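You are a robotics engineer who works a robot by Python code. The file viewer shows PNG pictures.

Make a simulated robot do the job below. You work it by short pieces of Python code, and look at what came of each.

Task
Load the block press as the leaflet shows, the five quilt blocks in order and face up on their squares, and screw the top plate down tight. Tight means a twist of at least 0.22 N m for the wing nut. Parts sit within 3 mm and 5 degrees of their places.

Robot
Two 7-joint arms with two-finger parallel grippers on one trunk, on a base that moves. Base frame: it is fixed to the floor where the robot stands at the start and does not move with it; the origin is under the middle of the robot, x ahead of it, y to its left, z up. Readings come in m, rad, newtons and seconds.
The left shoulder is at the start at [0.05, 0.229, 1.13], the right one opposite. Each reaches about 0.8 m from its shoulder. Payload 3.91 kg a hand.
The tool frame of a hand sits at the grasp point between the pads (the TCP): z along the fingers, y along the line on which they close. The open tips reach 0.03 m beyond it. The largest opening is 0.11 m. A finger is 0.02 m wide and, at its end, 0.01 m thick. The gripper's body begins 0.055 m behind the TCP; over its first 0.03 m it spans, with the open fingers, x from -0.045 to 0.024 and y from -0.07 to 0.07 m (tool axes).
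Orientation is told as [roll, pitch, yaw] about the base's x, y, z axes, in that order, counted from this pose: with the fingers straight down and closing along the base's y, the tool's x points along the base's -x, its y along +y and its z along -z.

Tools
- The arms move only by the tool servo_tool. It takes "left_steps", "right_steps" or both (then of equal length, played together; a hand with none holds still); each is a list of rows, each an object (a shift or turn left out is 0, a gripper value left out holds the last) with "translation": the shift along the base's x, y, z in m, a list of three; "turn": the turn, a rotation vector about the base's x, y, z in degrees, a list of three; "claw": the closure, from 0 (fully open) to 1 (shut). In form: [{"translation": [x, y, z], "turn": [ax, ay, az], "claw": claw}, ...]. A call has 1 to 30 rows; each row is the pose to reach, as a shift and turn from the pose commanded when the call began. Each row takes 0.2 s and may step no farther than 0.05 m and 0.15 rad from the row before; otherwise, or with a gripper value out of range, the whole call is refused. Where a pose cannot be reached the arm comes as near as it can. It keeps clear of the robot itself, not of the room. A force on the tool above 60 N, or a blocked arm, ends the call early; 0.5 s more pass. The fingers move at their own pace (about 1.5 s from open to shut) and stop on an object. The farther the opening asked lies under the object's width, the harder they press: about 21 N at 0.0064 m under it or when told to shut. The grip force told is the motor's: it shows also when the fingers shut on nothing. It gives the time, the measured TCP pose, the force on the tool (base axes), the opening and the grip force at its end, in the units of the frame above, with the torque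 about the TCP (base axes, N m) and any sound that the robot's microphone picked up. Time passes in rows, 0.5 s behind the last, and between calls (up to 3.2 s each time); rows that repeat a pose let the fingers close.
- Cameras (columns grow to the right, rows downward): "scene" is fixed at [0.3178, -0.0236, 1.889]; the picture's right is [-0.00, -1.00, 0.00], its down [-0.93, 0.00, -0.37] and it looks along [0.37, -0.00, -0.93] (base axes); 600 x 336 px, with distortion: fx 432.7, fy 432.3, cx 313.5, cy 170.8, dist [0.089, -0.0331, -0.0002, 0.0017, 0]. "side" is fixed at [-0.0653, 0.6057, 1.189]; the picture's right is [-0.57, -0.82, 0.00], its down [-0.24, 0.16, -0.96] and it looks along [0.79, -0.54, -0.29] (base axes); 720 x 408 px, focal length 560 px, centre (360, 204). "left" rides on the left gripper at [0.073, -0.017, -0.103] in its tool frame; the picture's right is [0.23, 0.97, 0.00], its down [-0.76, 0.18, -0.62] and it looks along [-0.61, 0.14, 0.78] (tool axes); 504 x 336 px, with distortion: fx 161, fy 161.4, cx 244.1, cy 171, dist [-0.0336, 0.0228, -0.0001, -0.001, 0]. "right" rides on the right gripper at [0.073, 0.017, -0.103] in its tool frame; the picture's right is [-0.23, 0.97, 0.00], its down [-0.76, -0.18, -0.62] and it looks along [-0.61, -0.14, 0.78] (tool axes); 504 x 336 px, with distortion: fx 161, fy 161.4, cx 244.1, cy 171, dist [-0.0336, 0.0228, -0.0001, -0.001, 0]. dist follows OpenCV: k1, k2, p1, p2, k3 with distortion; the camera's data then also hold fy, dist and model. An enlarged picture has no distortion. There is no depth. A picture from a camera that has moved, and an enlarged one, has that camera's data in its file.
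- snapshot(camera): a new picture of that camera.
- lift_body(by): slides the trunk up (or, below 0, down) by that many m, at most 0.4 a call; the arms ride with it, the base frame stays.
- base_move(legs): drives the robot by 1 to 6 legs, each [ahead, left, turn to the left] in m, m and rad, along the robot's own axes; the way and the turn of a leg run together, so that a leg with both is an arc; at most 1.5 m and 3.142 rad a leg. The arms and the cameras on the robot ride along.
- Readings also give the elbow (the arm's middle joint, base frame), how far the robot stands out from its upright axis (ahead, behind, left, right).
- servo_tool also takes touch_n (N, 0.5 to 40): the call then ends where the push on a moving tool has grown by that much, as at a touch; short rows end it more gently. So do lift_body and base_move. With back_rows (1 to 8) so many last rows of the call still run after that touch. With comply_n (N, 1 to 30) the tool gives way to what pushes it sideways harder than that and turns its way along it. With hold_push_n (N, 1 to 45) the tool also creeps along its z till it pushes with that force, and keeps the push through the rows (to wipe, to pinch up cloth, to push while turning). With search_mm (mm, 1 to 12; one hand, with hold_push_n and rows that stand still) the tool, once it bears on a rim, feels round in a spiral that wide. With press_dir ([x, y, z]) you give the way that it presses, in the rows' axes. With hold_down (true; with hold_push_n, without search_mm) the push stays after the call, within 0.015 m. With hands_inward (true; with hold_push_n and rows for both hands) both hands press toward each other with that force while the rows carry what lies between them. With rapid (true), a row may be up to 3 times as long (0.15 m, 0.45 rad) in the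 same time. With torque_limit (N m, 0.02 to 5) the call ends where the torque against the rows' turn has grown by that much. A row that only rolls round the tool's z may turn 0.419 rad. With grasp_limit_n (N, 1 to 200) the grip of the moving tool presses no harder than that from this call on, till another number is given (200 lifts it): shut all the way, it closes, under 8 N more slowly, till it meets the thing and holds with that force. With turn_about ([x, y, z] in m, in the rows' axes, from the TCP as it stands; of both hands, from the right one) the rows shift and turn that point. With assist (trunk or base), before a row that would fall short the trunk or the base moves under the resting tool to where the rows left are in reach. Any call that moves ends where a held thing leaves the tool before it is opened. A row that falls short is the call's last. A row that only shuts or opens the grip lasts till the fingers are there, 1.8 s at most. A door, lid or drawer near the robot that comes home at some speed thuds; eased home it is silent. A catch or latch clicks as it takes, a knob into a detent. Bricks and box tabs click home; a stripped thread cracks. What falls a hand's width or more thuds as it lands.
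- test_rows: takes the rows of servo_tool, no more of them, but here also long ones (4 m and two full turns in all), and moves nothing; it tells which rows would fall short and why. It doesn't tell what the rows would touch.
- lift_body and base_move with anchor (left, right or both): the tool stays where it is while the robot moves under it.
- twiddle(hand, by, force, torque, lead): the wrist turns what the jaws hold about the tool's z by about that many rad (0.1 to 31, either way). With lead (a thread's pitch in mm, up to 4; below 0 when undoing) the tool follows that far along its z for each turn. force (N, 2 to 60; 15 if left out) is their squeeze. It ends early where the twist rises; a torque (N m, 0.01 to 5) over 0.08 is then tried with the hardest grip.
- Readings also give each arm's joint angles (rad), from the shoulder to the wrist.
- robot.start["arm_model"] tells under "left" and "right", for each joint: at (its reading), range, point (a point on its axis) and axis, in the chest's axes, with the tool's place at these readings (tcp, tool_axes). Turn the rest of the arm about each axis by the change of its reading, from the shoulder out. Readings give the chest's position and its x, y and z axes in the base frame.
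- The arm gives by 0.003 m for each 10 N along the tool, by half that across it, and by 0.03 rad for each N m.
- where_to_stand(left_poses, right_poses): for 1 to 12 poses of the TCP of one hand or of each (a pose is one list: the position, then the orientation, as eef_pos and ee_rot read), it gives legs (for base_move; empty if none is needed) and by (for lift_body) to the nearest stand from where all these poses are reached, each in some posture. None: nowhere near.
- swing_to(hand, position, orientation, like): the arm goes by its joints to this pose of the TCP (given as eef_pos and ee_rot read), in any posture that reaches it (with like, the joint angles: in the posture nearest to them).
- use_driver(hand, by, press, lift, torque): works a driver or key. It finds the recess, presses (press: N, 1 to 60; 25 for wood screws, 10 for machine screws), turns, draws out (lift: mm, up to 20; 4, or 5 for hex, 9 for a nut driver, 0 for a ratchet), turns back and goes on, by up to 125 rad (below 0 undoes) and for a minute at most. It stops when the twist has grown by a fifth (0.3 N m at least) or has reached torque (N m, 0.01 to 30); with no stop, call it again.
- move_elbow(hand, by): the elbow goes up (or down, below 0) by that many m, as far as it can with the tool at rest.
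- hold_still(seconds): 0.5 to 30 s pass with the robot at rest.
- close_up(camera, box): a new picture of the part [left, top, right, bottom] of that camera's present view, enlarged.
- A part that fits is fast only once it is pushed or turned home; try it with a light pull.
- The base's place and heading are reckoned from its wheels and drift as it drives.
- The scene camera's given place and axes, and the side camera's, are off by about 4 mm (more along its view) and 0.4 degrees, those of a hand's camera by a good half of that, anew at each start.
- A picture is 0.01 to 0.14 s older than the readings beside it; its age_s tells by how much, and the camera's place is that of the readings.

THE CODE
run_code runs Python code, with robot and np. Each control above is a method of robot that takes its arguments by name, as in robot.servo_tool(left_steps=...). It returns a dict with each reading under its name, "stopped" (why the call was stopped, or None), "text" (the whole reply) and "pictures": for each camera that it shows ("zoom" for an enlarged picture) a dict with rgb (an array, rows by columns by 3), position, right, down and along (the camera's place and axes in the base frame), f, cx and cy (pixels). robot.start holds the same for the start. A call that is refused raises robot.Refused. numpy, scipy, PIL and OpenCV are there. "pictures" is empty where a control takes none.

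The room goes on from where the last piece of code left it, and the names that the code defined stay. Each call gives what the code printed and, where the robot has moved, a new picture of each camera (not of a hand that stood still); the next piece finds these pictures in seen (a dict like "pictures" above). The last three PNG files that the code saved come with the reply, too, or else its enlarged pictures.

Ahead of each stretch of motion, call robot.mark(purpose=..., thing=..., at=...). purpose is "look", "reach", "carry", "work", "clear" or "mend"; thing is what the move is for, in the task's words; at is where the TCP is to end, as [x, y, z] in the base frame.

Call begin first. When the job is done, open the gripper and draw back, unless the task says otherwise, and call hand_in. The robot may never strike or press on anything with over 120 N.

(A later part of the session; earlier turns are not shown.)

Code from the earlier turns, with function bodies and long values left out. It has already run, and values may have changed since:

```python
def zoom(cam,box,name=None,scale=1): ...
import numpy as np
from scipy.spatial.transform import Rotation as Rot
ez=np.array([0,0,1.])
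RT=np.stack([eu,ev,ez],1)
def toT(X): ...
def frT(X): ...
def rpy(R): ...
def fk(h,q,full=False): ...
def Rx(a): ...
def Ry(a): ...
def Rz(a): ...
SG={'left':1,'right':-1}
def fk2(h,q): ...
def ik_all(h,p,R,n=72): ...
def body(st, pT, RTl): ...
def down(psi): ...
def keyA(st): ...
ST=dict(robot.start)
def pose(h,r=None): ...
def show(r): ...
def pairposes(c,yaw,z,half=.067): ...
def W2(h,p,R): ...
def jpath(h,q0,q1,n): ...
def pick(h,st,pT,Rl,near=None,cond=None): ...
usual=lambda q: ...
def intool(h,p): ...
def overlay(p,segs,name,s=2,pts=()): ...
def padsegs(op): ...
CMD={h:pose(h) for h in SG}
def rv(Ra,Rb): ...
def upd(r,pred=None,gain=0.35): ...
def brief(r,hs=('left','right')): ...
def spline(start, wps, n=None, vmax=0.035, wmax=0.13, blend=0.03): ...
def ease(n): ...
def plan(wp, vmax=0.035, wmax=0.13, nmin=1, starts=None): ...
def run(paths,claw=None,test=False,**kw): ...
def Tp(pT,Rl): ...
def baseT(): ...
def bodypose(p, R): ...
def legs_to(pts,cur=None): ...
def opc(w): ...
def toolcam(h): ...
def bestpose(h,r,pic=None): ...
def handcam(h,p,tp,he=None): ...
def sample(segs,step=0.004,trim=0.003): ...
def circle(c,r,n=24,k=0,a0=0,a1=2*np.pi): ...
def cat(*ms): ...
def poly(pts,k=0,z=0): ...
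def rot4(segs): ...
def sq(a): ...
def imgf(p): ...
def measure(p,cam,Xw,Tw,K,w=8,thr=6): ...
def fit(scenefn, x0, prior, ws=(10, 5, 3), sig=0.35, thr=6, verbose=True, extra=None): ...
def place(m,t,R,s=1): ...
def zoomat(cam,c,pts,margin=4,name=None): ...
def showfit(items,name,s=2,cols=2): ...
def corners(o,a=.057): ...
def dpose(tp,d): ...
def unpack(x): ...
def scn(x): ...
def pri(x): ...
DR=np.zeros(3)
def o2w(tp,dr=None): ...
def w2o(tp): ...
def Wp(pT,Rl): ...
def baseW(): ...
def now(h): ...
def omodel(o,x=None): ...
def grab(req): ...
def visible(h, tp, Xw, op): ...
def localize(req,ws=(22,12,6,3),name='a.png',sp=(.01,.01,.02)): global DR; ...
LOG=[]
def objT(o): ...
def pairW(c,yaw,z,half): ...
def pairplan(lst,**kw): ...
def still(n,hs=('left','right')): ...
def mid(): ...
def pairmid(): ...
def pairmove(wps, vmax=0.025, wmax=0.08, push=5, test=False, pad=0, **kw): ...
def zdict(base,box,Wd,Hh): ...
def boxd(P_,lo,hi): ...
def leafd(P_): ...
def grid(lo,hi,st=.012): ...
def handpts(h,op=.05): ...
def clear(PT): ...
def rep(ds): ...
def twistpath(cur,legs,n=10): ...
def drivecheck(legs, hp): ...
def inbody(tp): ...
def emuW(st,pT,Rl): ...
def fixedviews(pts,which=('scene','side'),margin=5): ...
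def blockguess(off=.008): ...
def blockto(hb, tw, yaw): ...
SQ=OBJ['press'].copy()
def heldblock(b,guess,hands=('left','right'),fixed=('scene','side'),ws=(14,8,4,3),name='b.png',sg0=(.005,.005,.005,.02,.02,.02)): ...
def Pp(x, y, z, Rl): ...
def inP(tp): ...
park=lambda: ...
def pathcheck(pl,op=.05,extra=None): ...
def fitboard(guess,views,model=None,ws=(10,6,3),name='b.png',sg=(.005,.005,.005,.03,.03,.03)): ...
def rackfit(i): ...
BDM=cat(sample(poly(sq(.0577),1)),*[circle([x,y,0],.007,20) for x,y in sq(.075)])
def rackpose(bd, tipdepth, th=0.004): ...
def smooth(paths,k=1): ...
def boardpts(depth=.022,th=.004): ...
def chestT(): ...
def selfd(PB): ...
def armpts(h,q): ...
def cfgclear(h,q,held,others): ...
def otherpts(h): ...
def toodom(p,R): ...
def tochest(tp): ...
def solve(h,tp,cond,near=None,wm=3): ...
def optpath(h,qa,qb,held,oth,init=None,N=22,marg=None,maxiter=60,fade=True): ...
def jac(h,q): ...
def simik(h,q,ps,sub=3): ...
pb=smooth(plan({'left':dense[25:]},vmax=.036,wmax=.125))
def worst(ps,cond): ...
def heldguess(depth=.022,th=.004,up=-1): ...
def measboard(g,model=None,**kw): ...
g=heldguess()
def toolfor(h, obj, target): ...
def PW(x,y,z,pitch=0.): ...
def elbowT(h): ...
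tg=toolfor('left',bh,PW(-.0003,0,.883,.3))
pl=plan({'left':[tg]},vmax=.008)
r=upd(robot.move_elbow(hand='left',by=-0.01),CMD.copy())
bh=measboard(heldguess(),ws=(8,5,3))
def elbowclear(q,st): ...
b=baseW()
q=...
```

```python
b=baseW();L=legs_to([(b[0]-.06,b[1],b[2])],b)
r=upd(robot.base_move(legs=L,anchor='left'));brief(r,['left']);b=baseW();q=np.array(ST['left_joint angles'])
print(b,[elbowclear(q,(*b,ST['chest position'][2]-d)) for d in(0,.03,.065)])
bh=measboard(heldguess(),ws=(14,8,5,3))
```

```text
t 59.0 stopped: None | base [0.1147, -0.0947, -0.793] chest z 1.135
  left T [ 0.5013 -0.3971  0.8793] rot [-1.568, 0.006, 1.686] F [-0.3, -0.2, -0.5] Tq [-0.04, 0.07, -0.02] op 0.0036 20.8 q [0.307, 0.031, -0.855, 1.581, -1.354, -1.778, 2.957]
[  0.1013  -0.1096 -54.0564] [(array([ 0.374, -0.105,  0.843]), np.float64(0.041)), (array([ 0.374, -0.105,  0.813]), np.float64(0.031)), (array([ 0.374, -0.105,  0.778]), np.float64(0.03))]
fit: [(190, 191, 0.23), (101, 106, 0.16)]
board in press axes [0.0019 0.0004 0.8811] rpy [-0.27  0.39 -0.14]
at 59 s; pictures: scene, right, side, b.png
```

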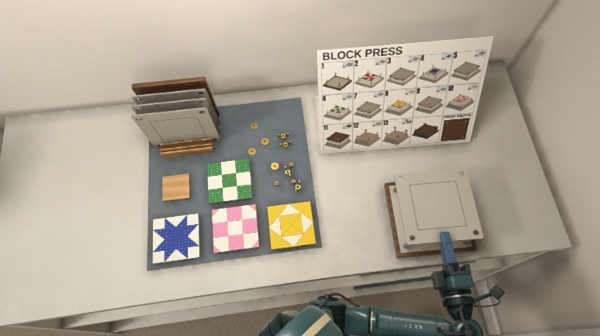

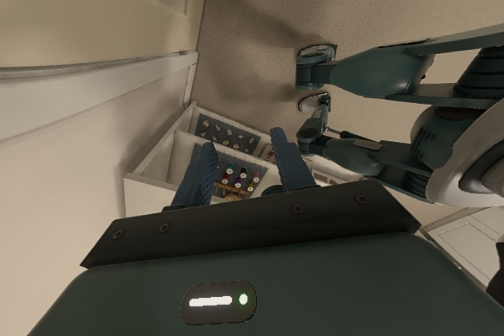

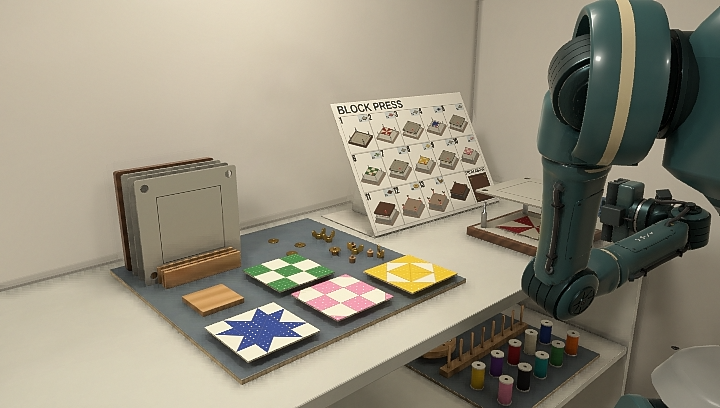

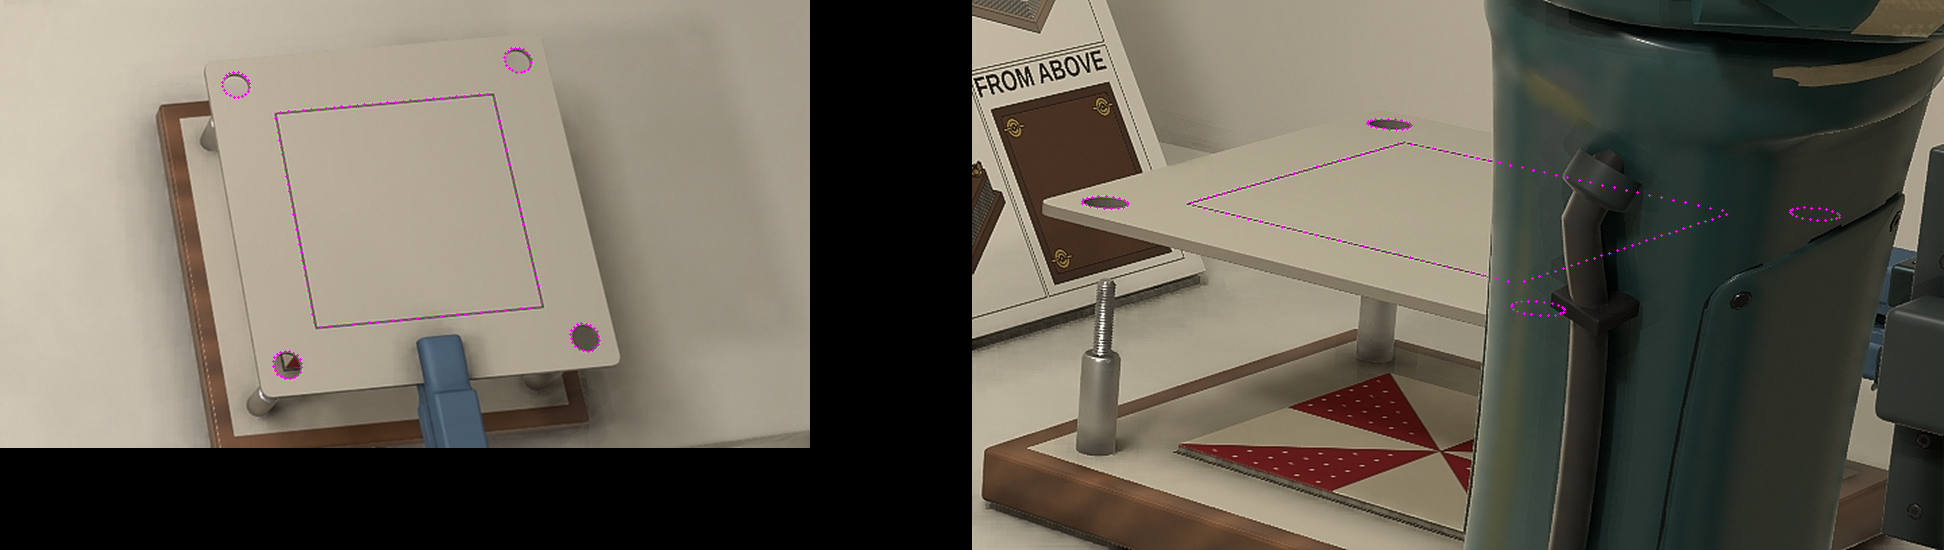

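```python
tg=toolfor('left',bh,PW(-.0002,0,.881,.5))
r=run({'left':[tg]})
r=upd(robot.lift_body(by=-0.041,touch_n=4));brief(r,['left']);print(elbowT('left'))
bh=measboard(heldguess(),ws=(10,5,3))
```

```text
t 62.7 stopped: None | base [0.1146, -0.0947, -0.793] chest z 1.0943
  left T [ 0.4985 -0.3971  0.8387] rot [-1.568, 0.006, 1.686] F [-0.5, -0.4, -0.8] Tq [0.0, 0.07, 0.02] op 0.0036 20.9 q [0.286, 0.012, -0.831, 1.58, -1.384, -1.754, 2.951]
[ 0.3665 -0.104   0.8001]
fit: [(180, 192, 0.28), (100, 106, 0.17)]
board in press axes [-0.      0.0003  0.8402] rpy [-0.24  0.38 -0.16]
at 63 s; pictures: scene, right, left, side, b.png
```

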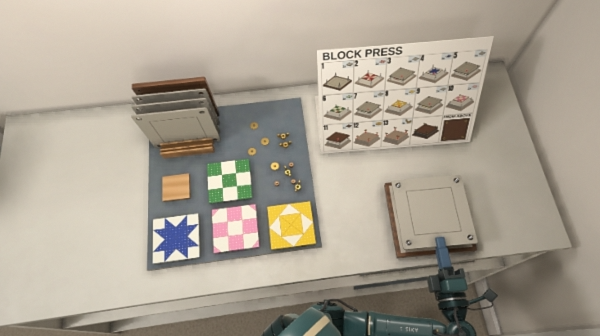

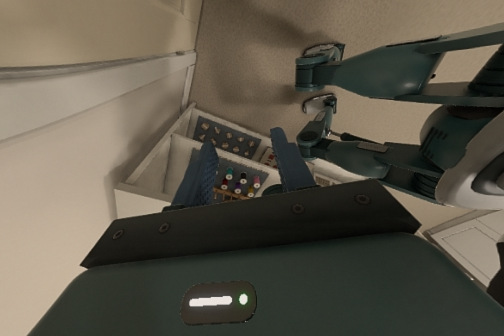

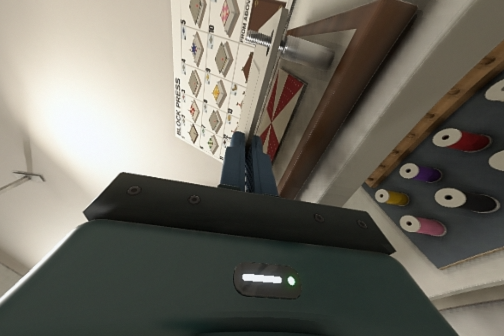

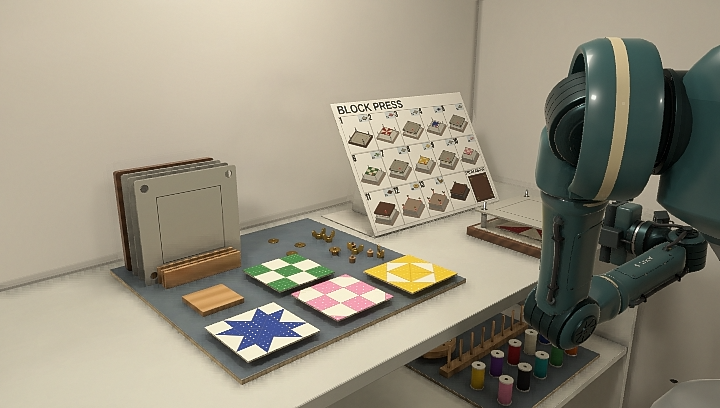

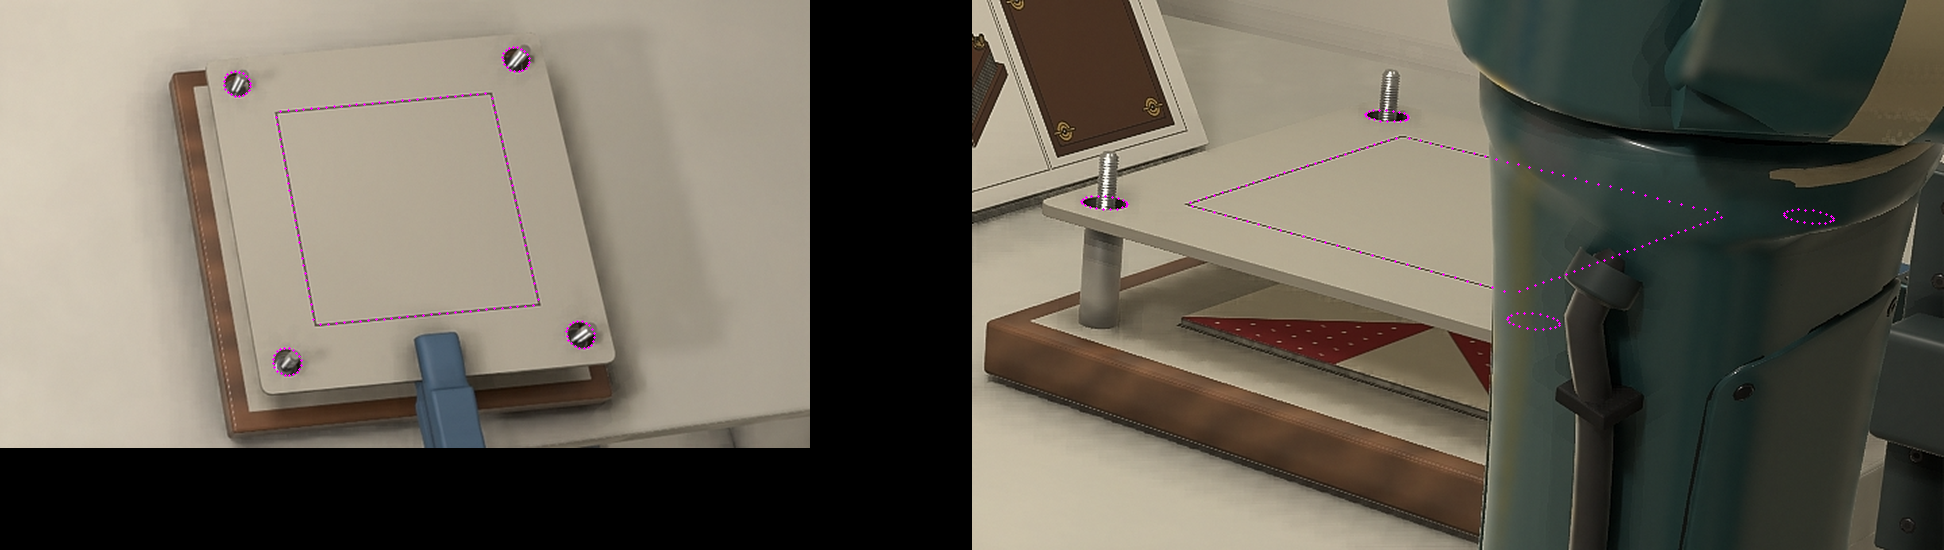

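```python
r=upd(robot.lift_body(by=-0.0185,touch_n=3));brief(r,['left']);print(elbowT('left'))
bh=measboard(heldguess(),ws=(8,5,3))
zoom('left',[200,40,350,200],'a.png',2)
```

```text
t 64.6 stopped: None | base [0.1145, -0.0947, -0.793] chest z 1.0761
  left T [ 0.4984 -0.3974  0.8191] rot [-1.568, 0.006, 1.686] F [0.2, 0.0, -1.2] Tq [-0.04, 0.1, 0.02] op 0.0036 20.6 q [0.286, 0.012, -0.831, 1.58, -1.384, -1.754, 2.953]
[ 0.3695 -0.1025  0.7837]
fit: [(169, 190, 0.23), (95, 112, 0.15)]
board in press axes [0.0001 0.0005 0.8214] rpy [-0.24  0.35 -0.17]
at 65 s; pictures: scene, right, left, side, b.png, a.png
```

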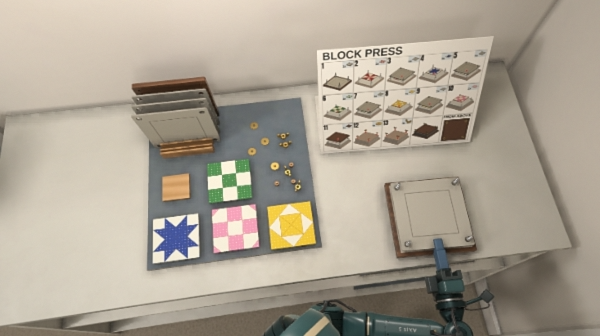

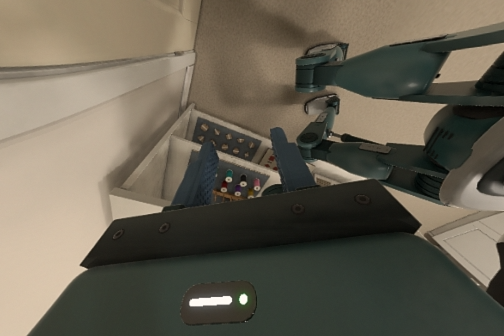

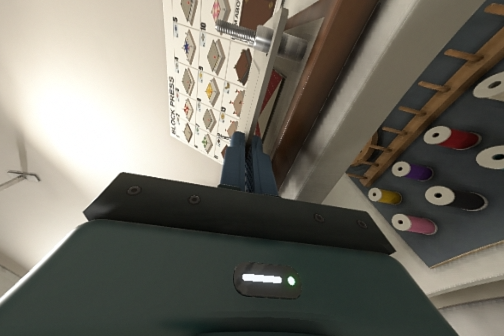

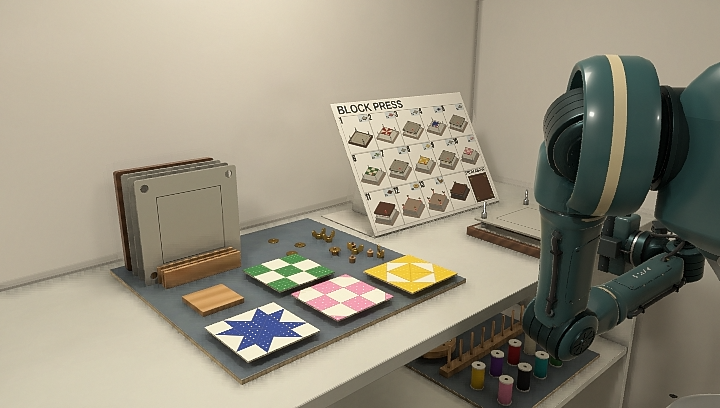

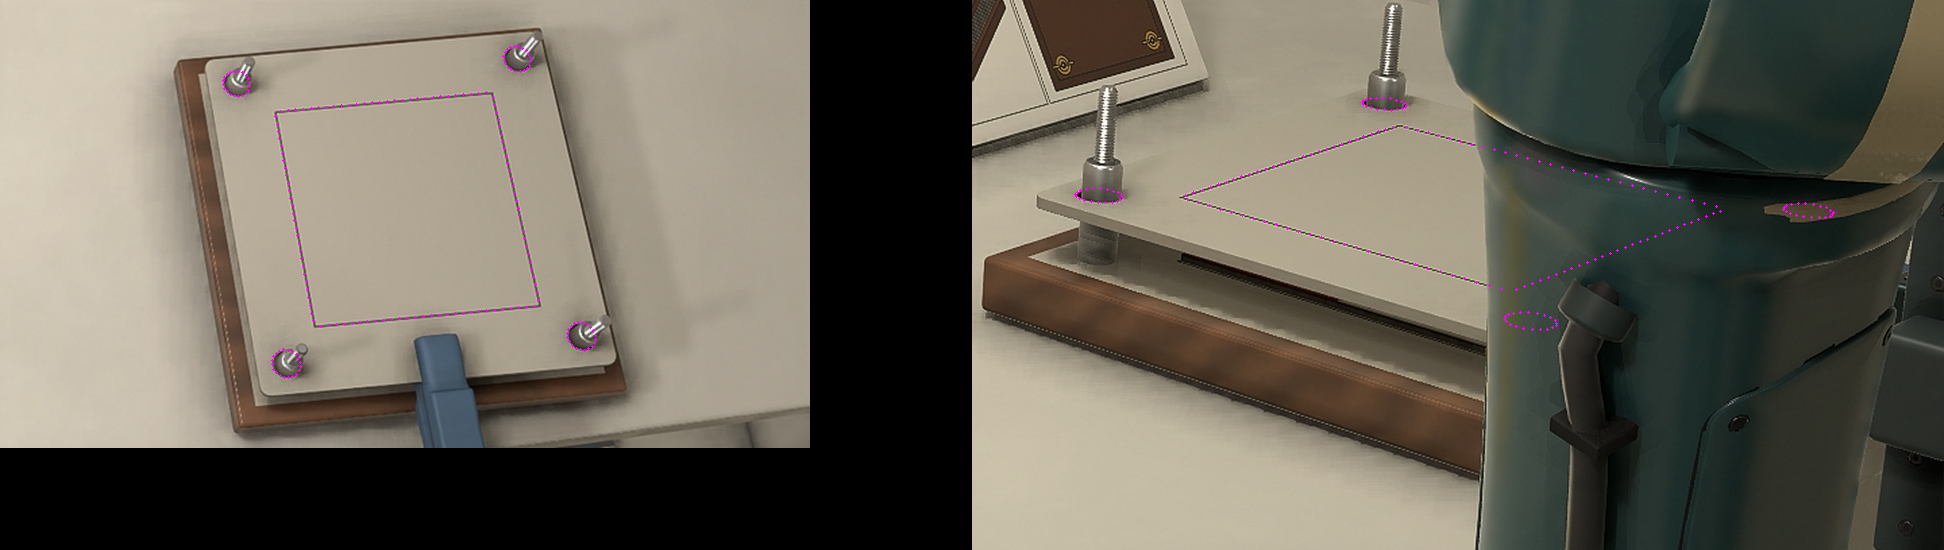

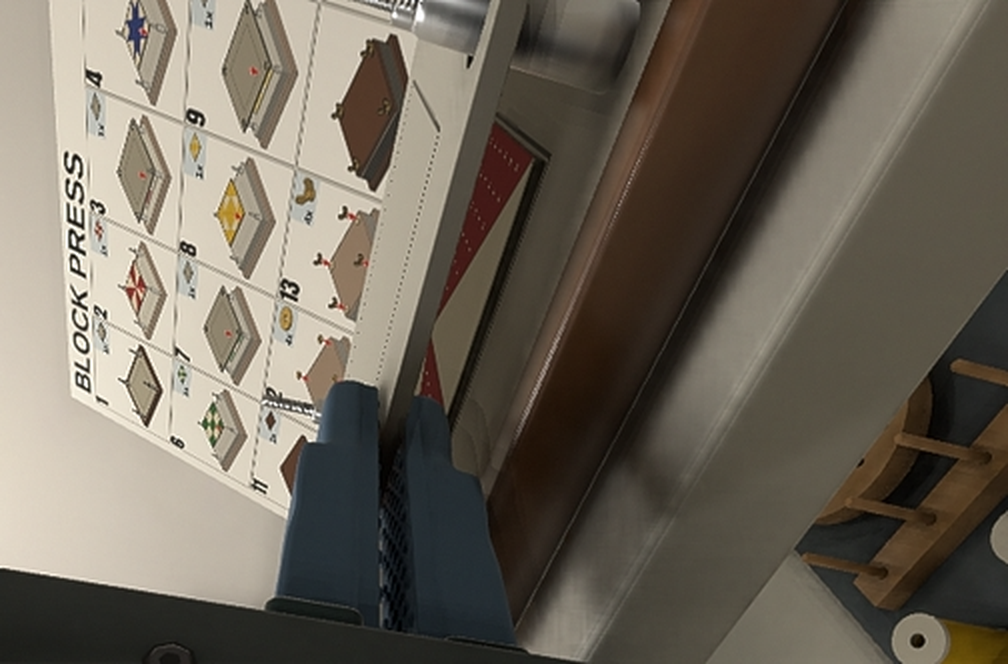

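```python
ex=Rz(SQ[3]-DR[2])@[1,0,0]
t,R=CMD['left']
robot.mark(purpose='clear',thing='first board',at=list(map(float,t-.04*ex)))
pl={'left':[(t-d*ex,R) for d in(.003,.008,.014,.020,.026,.033,.04)]};run(pl,test=True)
r=run({'left':[CMD['left']]},claw={'left':opc(.009)});brief(r,['left'])
r=run(pl);brief(r,['left'])
bh=measboard(PW(0,0,.807),ws=(10,5,3))
zoom('left',[200,40,350,200],'a.png',2)
```

```text
test: every row is in reach
t 65.2 stopped: None | base [0.1146, -0.0947, -0.793] chest z 1.0761
  left T [ 0.4985 -0.3974  0.8191] rot [-1.568, 0.006, 1.686] F [-0.1, 0.4, 0.2] Tq [0.02, 0.04, -0.01] op 0.0093 0.5 q [0.286, 0.012, -0.831, 1.58, -1.382, -1.754, 2.953]
   ["left joints allow a turn about the tool's z of: [5.934, 0.0]"]
t 67.1 stopped: None | base [0.1146, -0.0947, -0.793] chest z 1.0753
  left T [ 0.4588 -0.3953  0.822 ] rot [-1.568, 0.006, 1.684] F [-0.7, 0.1, -0.6] Tq [0.01, -0.01, 0.0] op 0.0095 0.1 q [0.248, -0.051, -0.881, 1.583, -1.457, -1.806, 2.934]
   ["left joints allow a turn about the tool's z of: [5.934, 0.0]"]
fit: [(172, 186, 0.25), (109, 110, 0.14)]
board in press axes [-0.0007  0.0002  0.8067] rpy [ 0.04  0.02 -0.  ]
at 67 s; pictures: scene, left, side, b.png, a.png
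```

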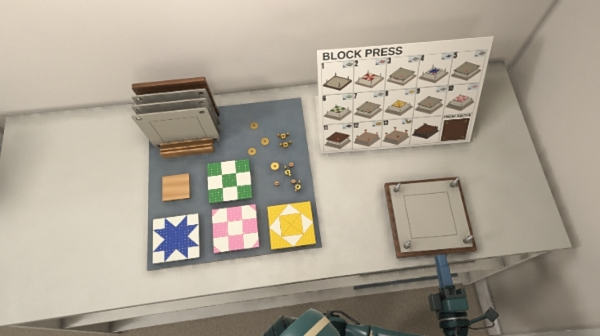

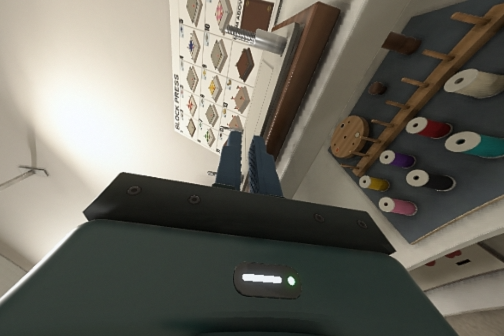

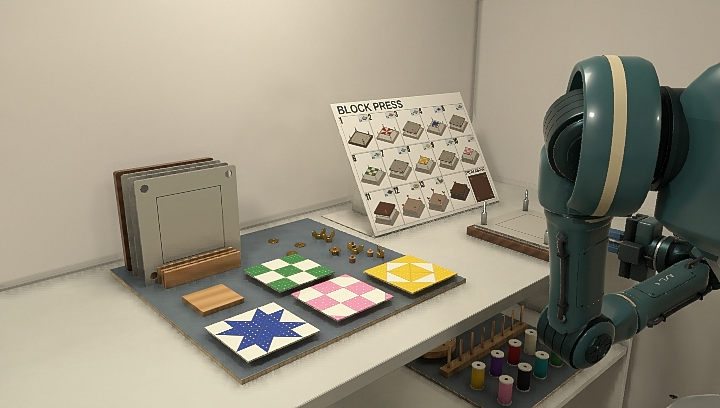

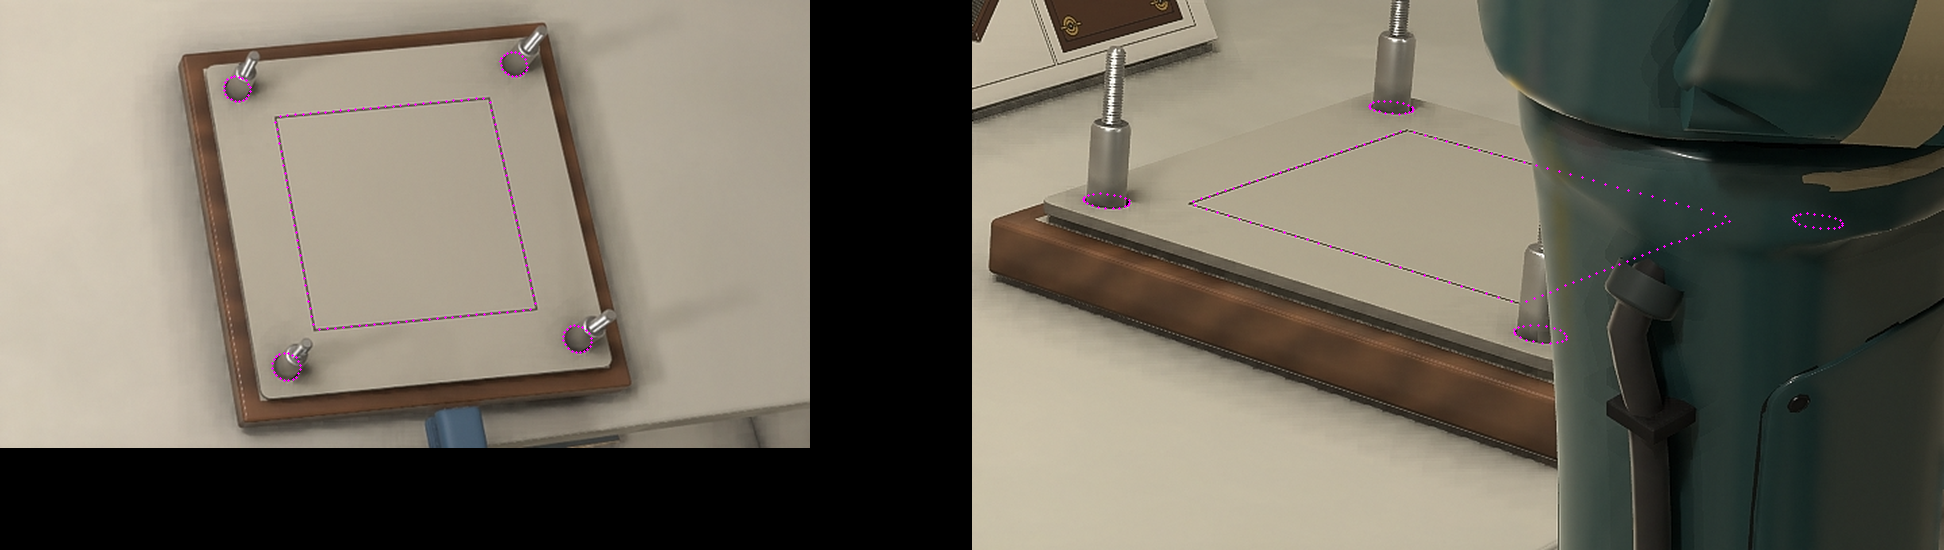

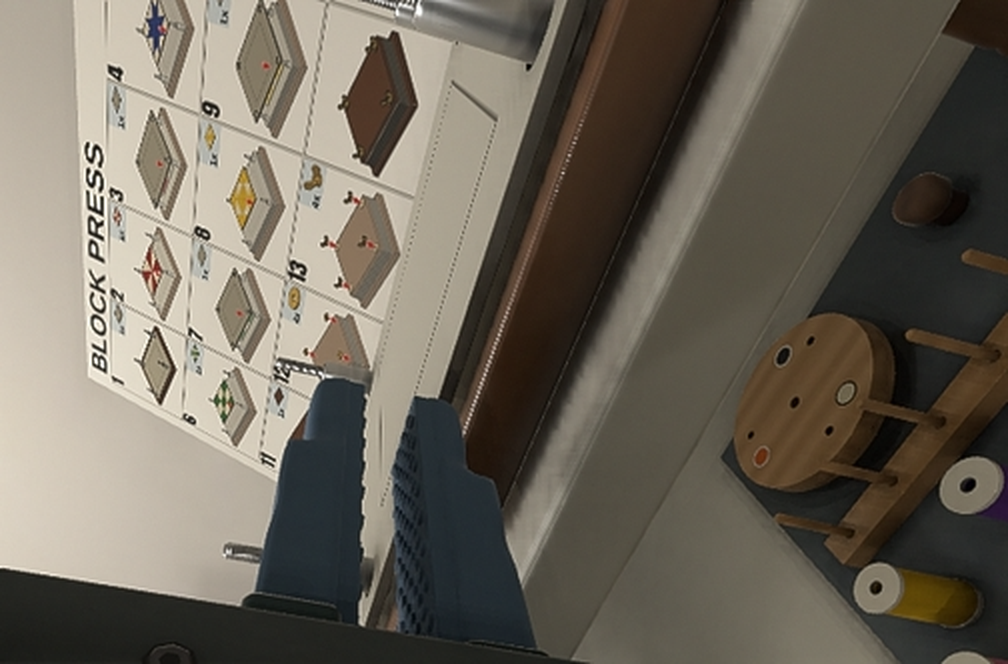

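```python
STACK=[('red',-.0001,.0003),('board1',bh)]
robot.mark(purpose='reach',thing='blue star quilt block',at=list(map(float,frT([.62,.311,.824]))))
r=upd(robot.lift_body(by=0.06));brief(r,['left'])
B=(0.13,0.08,0,1.135);c,yw=objT('blu')
def hoverB(B,c,yw,z=.915,half=.08):
    return [emuW(B,*s) for s in pairposes(c[:2],yw,z,half)]
hl,hr=hoverB(B,c,yw)
q0=np.array(ST['left_joint angles']);qb=solve('left',hl,usual,near=np.array([1.55,.6,-1.65,1.5,1.55,-1.4,-.8]),wm=0)[:7];print(q0,qb,solve('right',hr,usual))
heldE=handpts('left',.03)[::4];oth=otherpts('right')
via,spl=optpath('left',q0,qb,heldE,oth,[[.7,.1,-1.1,1.7,-1.0,-1.6,2.3],[1.3,.5,-1.6,1.7,0,-1.1,1.2],[1.6,.7,-1.7,1.6,1,-1.1,0]],maxiter=25)
for s in np.linspace(0,1,11):
    q=spl(s);tp=o2w(toodom(*fk2('left',q)[:2]));print(round(s,2),toT(tp[0]).round(2),toT(tp[1][:,2]).round(2),q.round(2),{k:round(float(v),3) for k,v in cfgclear('left',q,heldE,oth).items()})
dense=[toodom(*fk2('left',spl(s))[:2]) for s in np.linspace(0,1,41)]
pl=smooth(plan({'left':dense},vmax=.04,wmax=.143));print(len(pl['left']))
print(simik('left',q0,pl['left'])[::3].round(2))
```

```text
t 68.4 stopped: None | base [0.1146, -0.0947, -0.793] chest z 1.135
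  left T [ 0.4594 -0.3957  0.8827] rot [-1.568, 0.006, 1.686] F [0.1, -0.4, 0.5] Tq [0.03, 0.0, 0.02] op 0.0095 0.0 q [0.258, -0.044, -0.894, 1.581, -1.445, -1.82, 2.936]
[ 0.258 -0.044 -0.894  1.581 -1.445 -1.82   2.936] [ 1.5654  0.8545 -1.6569  1.6739  1.5579 -1.4813 -0.749 ] [ 1.5126 -0.0749 -1.5866  1.113   1.5236 -1.5349 -0.3832  0.3265]
0.0 [ 0.45 -0.4   0.88] [ 1.   -0.04 -0.  ] [ 0.26 -0.04 -0.89  1.58 -1.44 -1.82  2.94] {'rack': 0.629, 'leaf': 0.327, 'table': 0.043, 'studs': 0.064, 'wall': 0.283, 'arm': 0.076, 'self': 0.124, 'other': 0.088}
0.1 [ 0.45 -0.45  0.91] [ 0.98 -0.21  0.01] [ 0.42 -0.   -1.02  1.6  -1.27 -1.8   2.6 ] {'rack': 0.671, 'leaf': 0.341, 'table': 0.066, 'studs': 0.05, 'wall': 0.244, 'arm': 0.055, 'self': 0.138, 'other': 0.064}
0.2 [ 0.45 -0.48  0.93] [ 0.92 -0.38  0.  ] [ 0.57  0.07 -1.13  1.65 -1.07 -1.75  2.27] {'rack': 0.676, 'leaf': 0.347, 'table': 0.085, 'studs': 0.062, 'wall': 0.228, 'arm': 0.048, 'self': 0.142, 'other': 0.061}
0.3 [ 0.46 -0.5   0.94] [ 0.84 -0.55 -0.06] [ 0.68  0.2  -1.19  1.74 -0.81 -1.64  1.97] {'rack': 0.656, 'leaf': 0.334, 'table': 0.089, 'studs': 0.064, 'wall': 0.241, 'arm': 0.06, 'self': 0.154, 'other': 0.09}
0.4 [ 0.48 -0.51  0.94] [ 0.7  -0.68 -0.19] [ 0.77  0.37 -1.21  1.86 -0.5  -1.49  1.67] {'rack': 0.631, 'leaf': 0.31, 'table': 0.077, 'studs': 0.061, 'wall': 0.234, 'arm': 0.086, 'self': 0.175, 'other': 0.141}
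0.5 [ 0.5  -0.5   0.93] [ 0.55 -0.75 -0.37] [ 0.87  0.55 -1.22  1.96 -0.14 -1.35  1.34] {'rack': 0.601, 'leaf': 0.29, 'table': 0.067, 'studs': 0.058, 'wall': 0.241, 'arm': 0.097, 'self': 0.178, 'other': 0.167}
0.6 [ 0.52 -0.48  0.93] [ 0.41 -0.72 -0.56] [ 1.    0.69 -1.23  1.99  0.27 -1.26  0.96] {'rack': 0.551, 'leaf': 0.274, 'table': 0.086, 'studs': 0.054, 'wall': 0.259, 'arm': 0.123, 'self': 0.187, 'other': 0.193}
0.7 [ 0.54 -0.46  0.93] [ 0.29 -0.62 -0.73] [ 1.15  0.78 -1.27  1.97  0.67 -1.24  0.55] {'rack': 0.527, 'leaf': 0.263, 'table': 0.095, 'studs': 0.051, 'wall': 0.287, 'arm': 0.154, 'self': 0.208, 'other': 0.221}
0.8 [ 0.55 -0.44  0.93] [ 0.19 -0.46 -0.87] [ 1.3   0.83 -1.36  1.9   1.02 -1.28  0.11] {'rack': 0.512, 'leaf': 0.25, 'table': 0.087, 'studs': 0.051, 'wall': 0.316, 'arm': 0.178, 'self': 0.238, 'other': 0.254}
0.9 [ 0.57 -0.4   0.92] [ 0.1  -0.23 -0.97] [ 1.43  0.85 -1.5   1.79  1.31 -1.37 -0.32] {'rack': 0.48, 'leaf': 0.232, 'table': 0.075, 'studs': 0.071, 'wall': 0.322, 'arm': 0.188, 'self': 0.278, 'other': 0.296}
1.0 [ 0.59 -0.36  0.92] [-0. -0. -1.] [ 1.57  0.85 -1.66  1.67  1.56 -1.48 -0.75] {'rack': 0.442, 'leaf': 0.219, 'table': 0.074, 'studs': 0.049, 'wall': 0.332, 'arm': 0.197, 'self': 0.289, 'other': 0.335}
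31
[[ 0.27 -0.05 -0.9   1.58 -1.44 -1.81  2.9 ]
 [ 0.34 -0.05 -0.93  1.6  -1.37 -1.71  2.58]
 [ 0.42 -0.01 -0.96  1.65 -1.22 -1.57  2.17]
 [ 0.47  0.1  -0.95  1.76 -0.97 -1.43  1.76]
 [ 0.53  0.27 -0.92  1.88 -0.6  -1.33  1.37]
 [ 0.63  0.46 -0.91  1.97 -0.15 -1.3   0.99]
 [ 0.78  0.61 -0.92  1.99  0.3  -1.33  0.61]
 [ 0.92  0.7  -0.94  1.95  0.7  -1.41  0.21]
 [ 1.02  0.75 -0.98  1.86  0.98 -1.54 -0.19]
 [ 1.1   0.77 -1.03  1.74  1.19 -1.7  -0.59]
 [ 1.13  0.79 -1.05  1.67  1.28 -1.79 -0.8 ]]
at 68 s; pictures: scene, right, left, side
```

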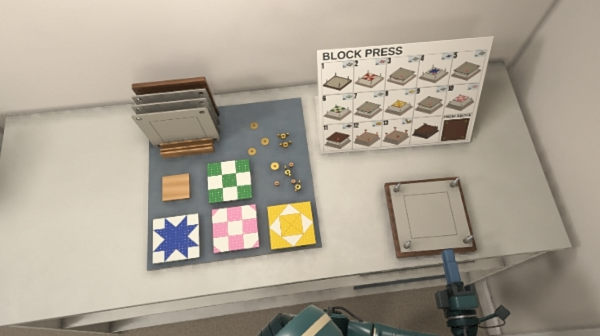

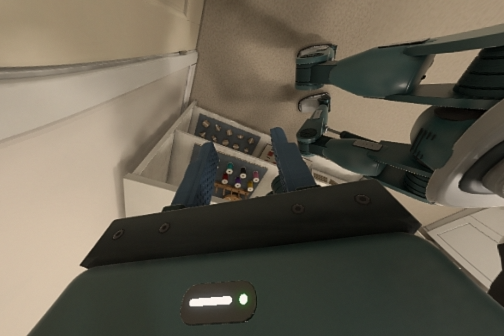

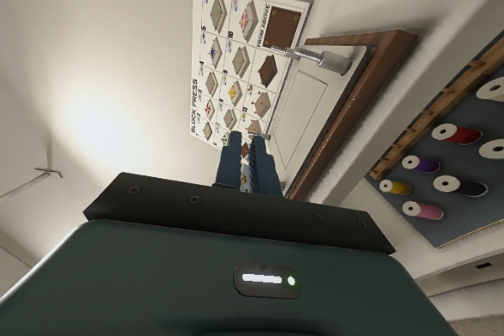

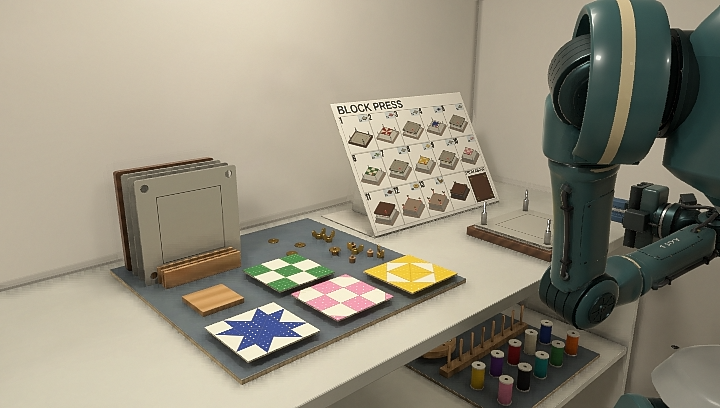

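```python
pl=smooth(plan({'left':dense},vmax=.04,wmax=.148));print(len(pl['left']))
rt=run(pl,test=True);assert 'every row' in rt['text']
r=run(pl,claw={'left':[None]*8+[opc(.05)]*(len(pl['left'])-8)});brief(r,['left'])
assert not r['stopped']
L=legs_to([B],baseW());drivecheck(L,{h:inbody(CMD[h]) for h in SG})
```

```text
30
test: left hand would fall short: row 24, 25, 26, 27, 28, 29, 30 (row 24: joint 7 at its end (1 is at the shoulder); short by 0.006 m and 2.81 rad; another posture of the arm reaches the last pose; with assist the robot looks for a place from which the rows are in reach)
Traceback (most recent call last):
  File "code56", line 3, in <module>
    rt=run(pl,test=True);assert 'every row' in rt['text']
                                ^^^^^^^^^^^^^^^^^^^^^^^^^
AssertionError
at 68 s; pictures: scene, side
```

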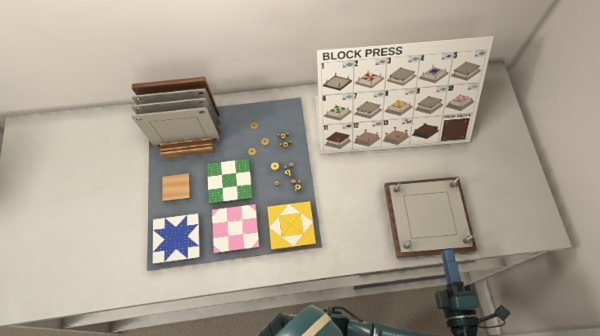

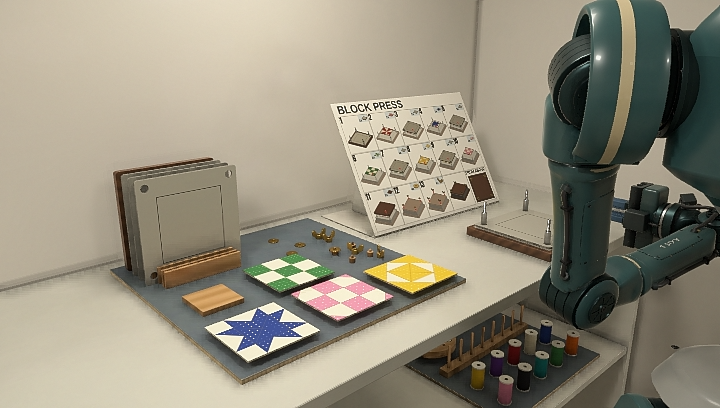

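```python
def mkrows(h,poses,claws=None,p0R0=None):
    p0,R0_=p0R0 or pose(h);rows=[];prev=np.zeros(3)
    for i,(p,R) in enumerate(poses):
        w=Rot.from_matrix(R@R0_.T).as_rotvec();a=np.linalg.norm(w)
        if a>1e-6: w=min([w*(1+k*2*np.pi/a) for k in(-1,0,1)],key=lambda x:np.linalg.norm(x-prev))
        prev=w;row={'translation':[float(x) for x in p-p0],'turn':[float(x) for x in np.degrees(w)]}
        if claws is not None and claws[i] is not None: row['claw']=float(claws[i])
        rows.append(row)
    return rows
def maxstep(h,ps):
    rows=mkrows(h,ps,None,CMD[h]);w=np.radians([[0,0,0]]+[x['turn'] for x in rows]);t=np.array([[0,0,0]]+[x['translation'] for x in rows])
    return np.linalg.norm(np.diff(t,axis=0),axis=1).max(),np.linalg.norm(np.diff(w,axis=0),axis=1).max()
print(maxstep('left',pl['left']))
rt=run(pl,test=True);assert 'every row' in rt['text']
def runlong(pl,claw=None,cut=None,**kw):
    # plays a long path in as few calls as the row limits allow
    n=len(next(iter(pl.values())));i=0
    while i<n:
        j=min(n,i+30)
        if n-i>30: j=i+int(np.ceil((n-i)/np.ceil((n-i)/30)))
        while j>i+1 and any(maxstep(h,ps[i:j])[1]>.1499 for h,ps in pl.items()): j-=1
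        r=run({h:ps[i:j] for h,ps in pl.items()},claw=claw and {h:(c[i:j] if isinstance(c,list) else c) for h,c in claw.items()},**kw);i=j
        if r['stopped'] or 'short' in r['text']: print('ENDED at row',j,r['text']);break
    return r
try:
    r=run(pl,claw={'left':[None]*8+[opc(.05)]*(len(pl['left'])-8)})
except robot.Refused as ex_:
    print('refused',ex_)
    pl=smooth(plan({'left':dense},vmax=.04,wmax=.13))
    r=runlong(pl,claw={'left':[None]*8+[opc(.05)]*(len(pl['left'])-8)})
brief(r,['left'])
L=legs_to([B],baseW());drivecheck(L,{h:inbody(CMD[h]) for h in SG})
```

```text
(np.float64(0.01975765853735782), np.float64(0.17040792516943953))
test: every row is in reach
t 74.8 stopped: None | base [0.1146, -0.0947, -0.793] chest z 1.1349
  left T [ 0.5875 -0.3538  0.9157] rot [-0.001, -0.002, -2.372] F [0.0, 0.7, -0.3] Tq [0.01, -0.03, 0.0] op 0.0493 0.0 q [1.077, 0.764, -0.976, 1.674, 1.236, -1.831, -0.817]
   ["left joints allow a turn about the tool's z of: [2.094, -3.84]"]
{'rack': 0.099, 'leaf': 0.143, 'table': 0.104, 'studs': 0.035, 'wall': 0.18}
knee clearance 0.073
at 75 s; pictures: scene, left, side
```

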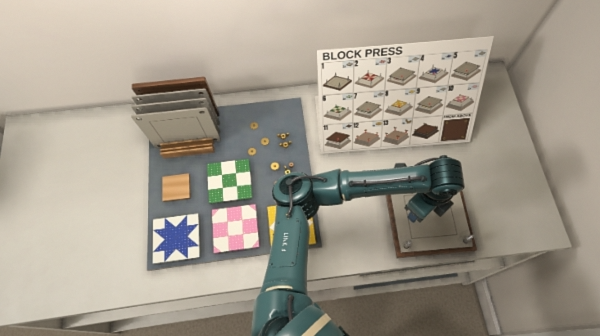

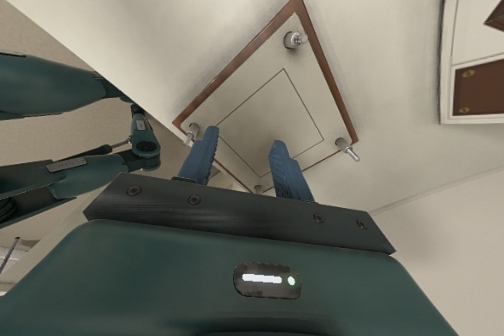

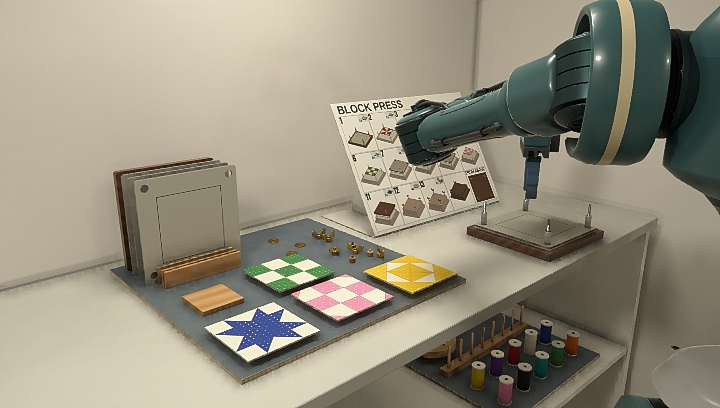

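```python
def drive(L):
    global DR
    b0=ST['robot x, y, heading'][2]
    r=upd(robot.base_move(legs=L));x,y,t=ST['robot x, y, heading']
    return r,t-b0
r,dth=drive(L);brief(r);print(baseW(),dth)
LOG.append(localize({'left':[['blu'],['pnk','grn']],'right':[['yel'],['pnk','grn']]},ws=(30,16,8,4,3),sp=(.01,.01,.03)))
```

```text
t 77.8 stopped: None | base [0.1122, 0.0951, 0.145] chest z 1.1356
  left T [0.6116 0.329  0.9149] rot [0.002, -0.001, -1.431] F [-0.6, -1.4, 0.8] Tq [0.01, -0.01, -0.04] op 0.0493 0.2 q [1.077, 0.766, -0.974, 1.676, 1.236, -1.829, -0.815]
  right T [ 0.5091 -0.1153  0.9983] rot [0.003, -0.001, 1.72] F [-0.5, 0.2, 0.3] Tq [0.03, 0.02, 0.02] op 0.05 0.0 q [1.951, 0.929, -1.831, 2.115, 1.791, -1.496, -0.426]
[ 0.1272  0.0784 -0.3129] 0.9380000000000001
fit: [(68, 68, 0.09), (48, 68, 0.58), (14, 21, 0.53), (22, 22, 0.06)]
drift step mm/mrad [ 0.4  0.4 29.7] hand [array([ 0.4, -0.2, -0.6,  0.5,  0.1,  1.1]), array([-0.4,  0.2,  0.4,  0. ,  0.5,  0.1])] base [0.1277 0.0788 1.3872]
at 78 s; pictures: scene, right, left, side, a.png
```

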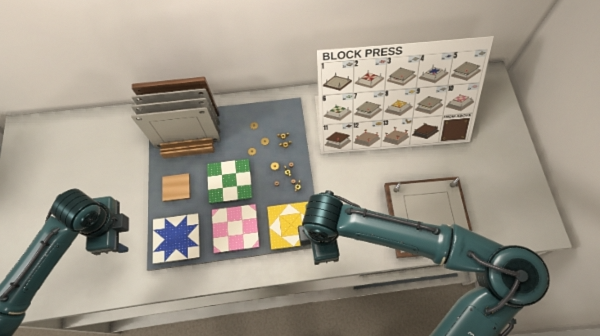

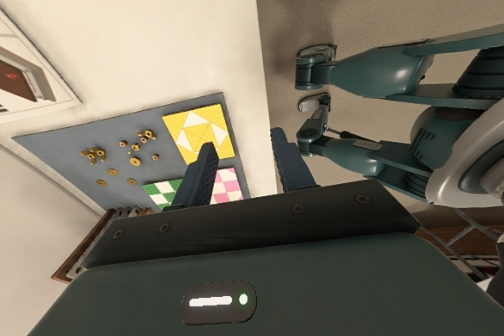

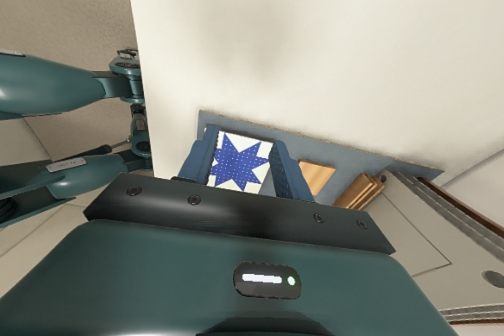

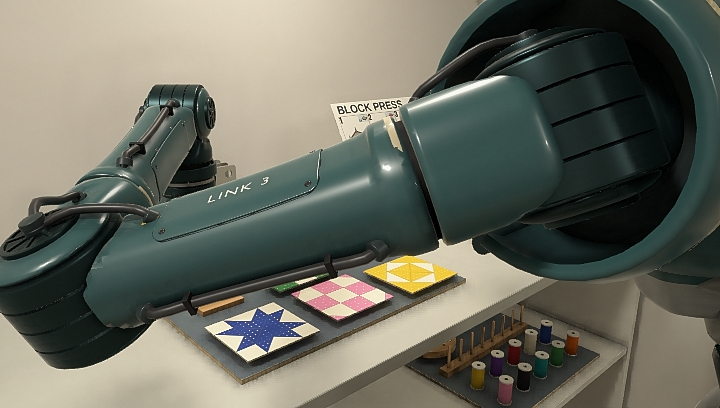

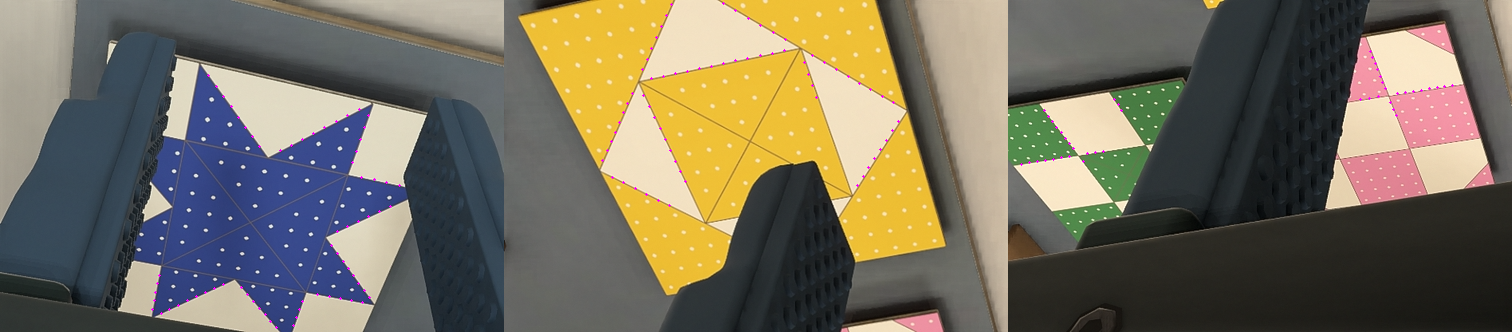

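```python
def drive(L):
    global DR
    b0=ST['robot x, y, heading'][2];r=upd(robot.base_move(legs=L));x,y,t=ST['robot x, y, heading'];d=.027*(t-b0);bx=np.array([x,y,0])
    DR=np.r_[DR[:2]+(Rz(DR[2])@bx-Rz(DR[2]+d)@bx)[:2],DR[2]+d];return r
TILT=np.radians(.8)
def pairposes(c,yaw,z,half=.067,tilt=None):
    tilt=TILT if tilt is None else tilt;Ry_=Rz(np.radians(yaw));d=Ry_@[0,1,0];c=np.array([c[0],c[1],z])
    return (c+half*d,Ry_@Rx(-tilt)@down(-90)),(c-half*d,Ry_@Rx(tilt)@down(90))
c,yw=objT('blu');gc=c[:2].copy()
a=pairW(gc,yw,.88,.076);b=pairW(gc,yw,.843,.073)
pl=smooth(plan({'left':[a[0],b[0]],'right':[a[1],b[1]]},vmax=.03));print(len(pl['left']));pathcheck(pl)
rt=run(pl,test=True);assert 'every row' in rt['text']
r=run(pl,claw={'left':opc(.05),'right':opc(.05)});brief(r)
LOG.append(localize({'right':[['pnk'],['blu']],'left':[['blu']]},ws=(16,8,4,3),sp=(.001,.001,.002)))
for h in SG: print(h,toT(o2w(CMD[h])[0]),np.degrees(rpy(RT.T@o2w(CMD[h])[1])))
print(c)
```

```text
15
left {'rack': 0.163, 'leaf': 0.458, 'table': 0.032, 'studs': 0.599, 'wall': 0.355}
right {'rack': 0.163, 'leaf': 0.296, 'table': 0.032, 'studs': 0.239, 'wall': 0.355}
test: every row is in reach
t 81.6 stopped: None | base [0.1121, 0.0954, 0.145] chest z 1.1356
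  left T [0.6198 0.3121 0.8442] rot [-0.001, -0.017, -1.444] F [0.1, -0.2, -1.0] Tq [0.03, -0.03, -0.01] op 0.0493 0.1 q [0.979, 0.702, -1.031, 1.583, 1.143, -1.686, -0.857]
  right T [0.619  0.1636 0.8418] rot [0.0, -0.014, 1.694] F [0.0, -0.3, -0.3] Tq [0.0, -0.05, -0.02] op 0.05 0.1 q [1.513, -0.094, -1.864, 1.066, 1.667, -1.279, -0.394]
   ["left joints allow a turn about the tool's z of: [2.094, -4.014]", "right joints allow a turn about the tool's z of: [3.665, -2.618]"]
fit: [(48, 63, 0.52), (25, 25, 0.31), (26, 26, 0.09)]
drift step mm/mrad [ 0.5 -0.5  0.3] hand [array([-0.1,  0.2, -0.2, -0.3,  0.8,  0.7]), array([ 0.2, -0.4, -0.1,  0.1,  0.2, -0. ])] base [0.1281 0.0786 1.4065]
left [0.6214 0.3183 0.844 ] [ -0.0574  -0.9496 -89.6555]
right [0.6207 0.1708 0.8414] [-0.0069 -0.741  90.1765]
[0.6196 0.244  0.8001]
at 82 s; pictures: scene, right, left, side, a.png
```

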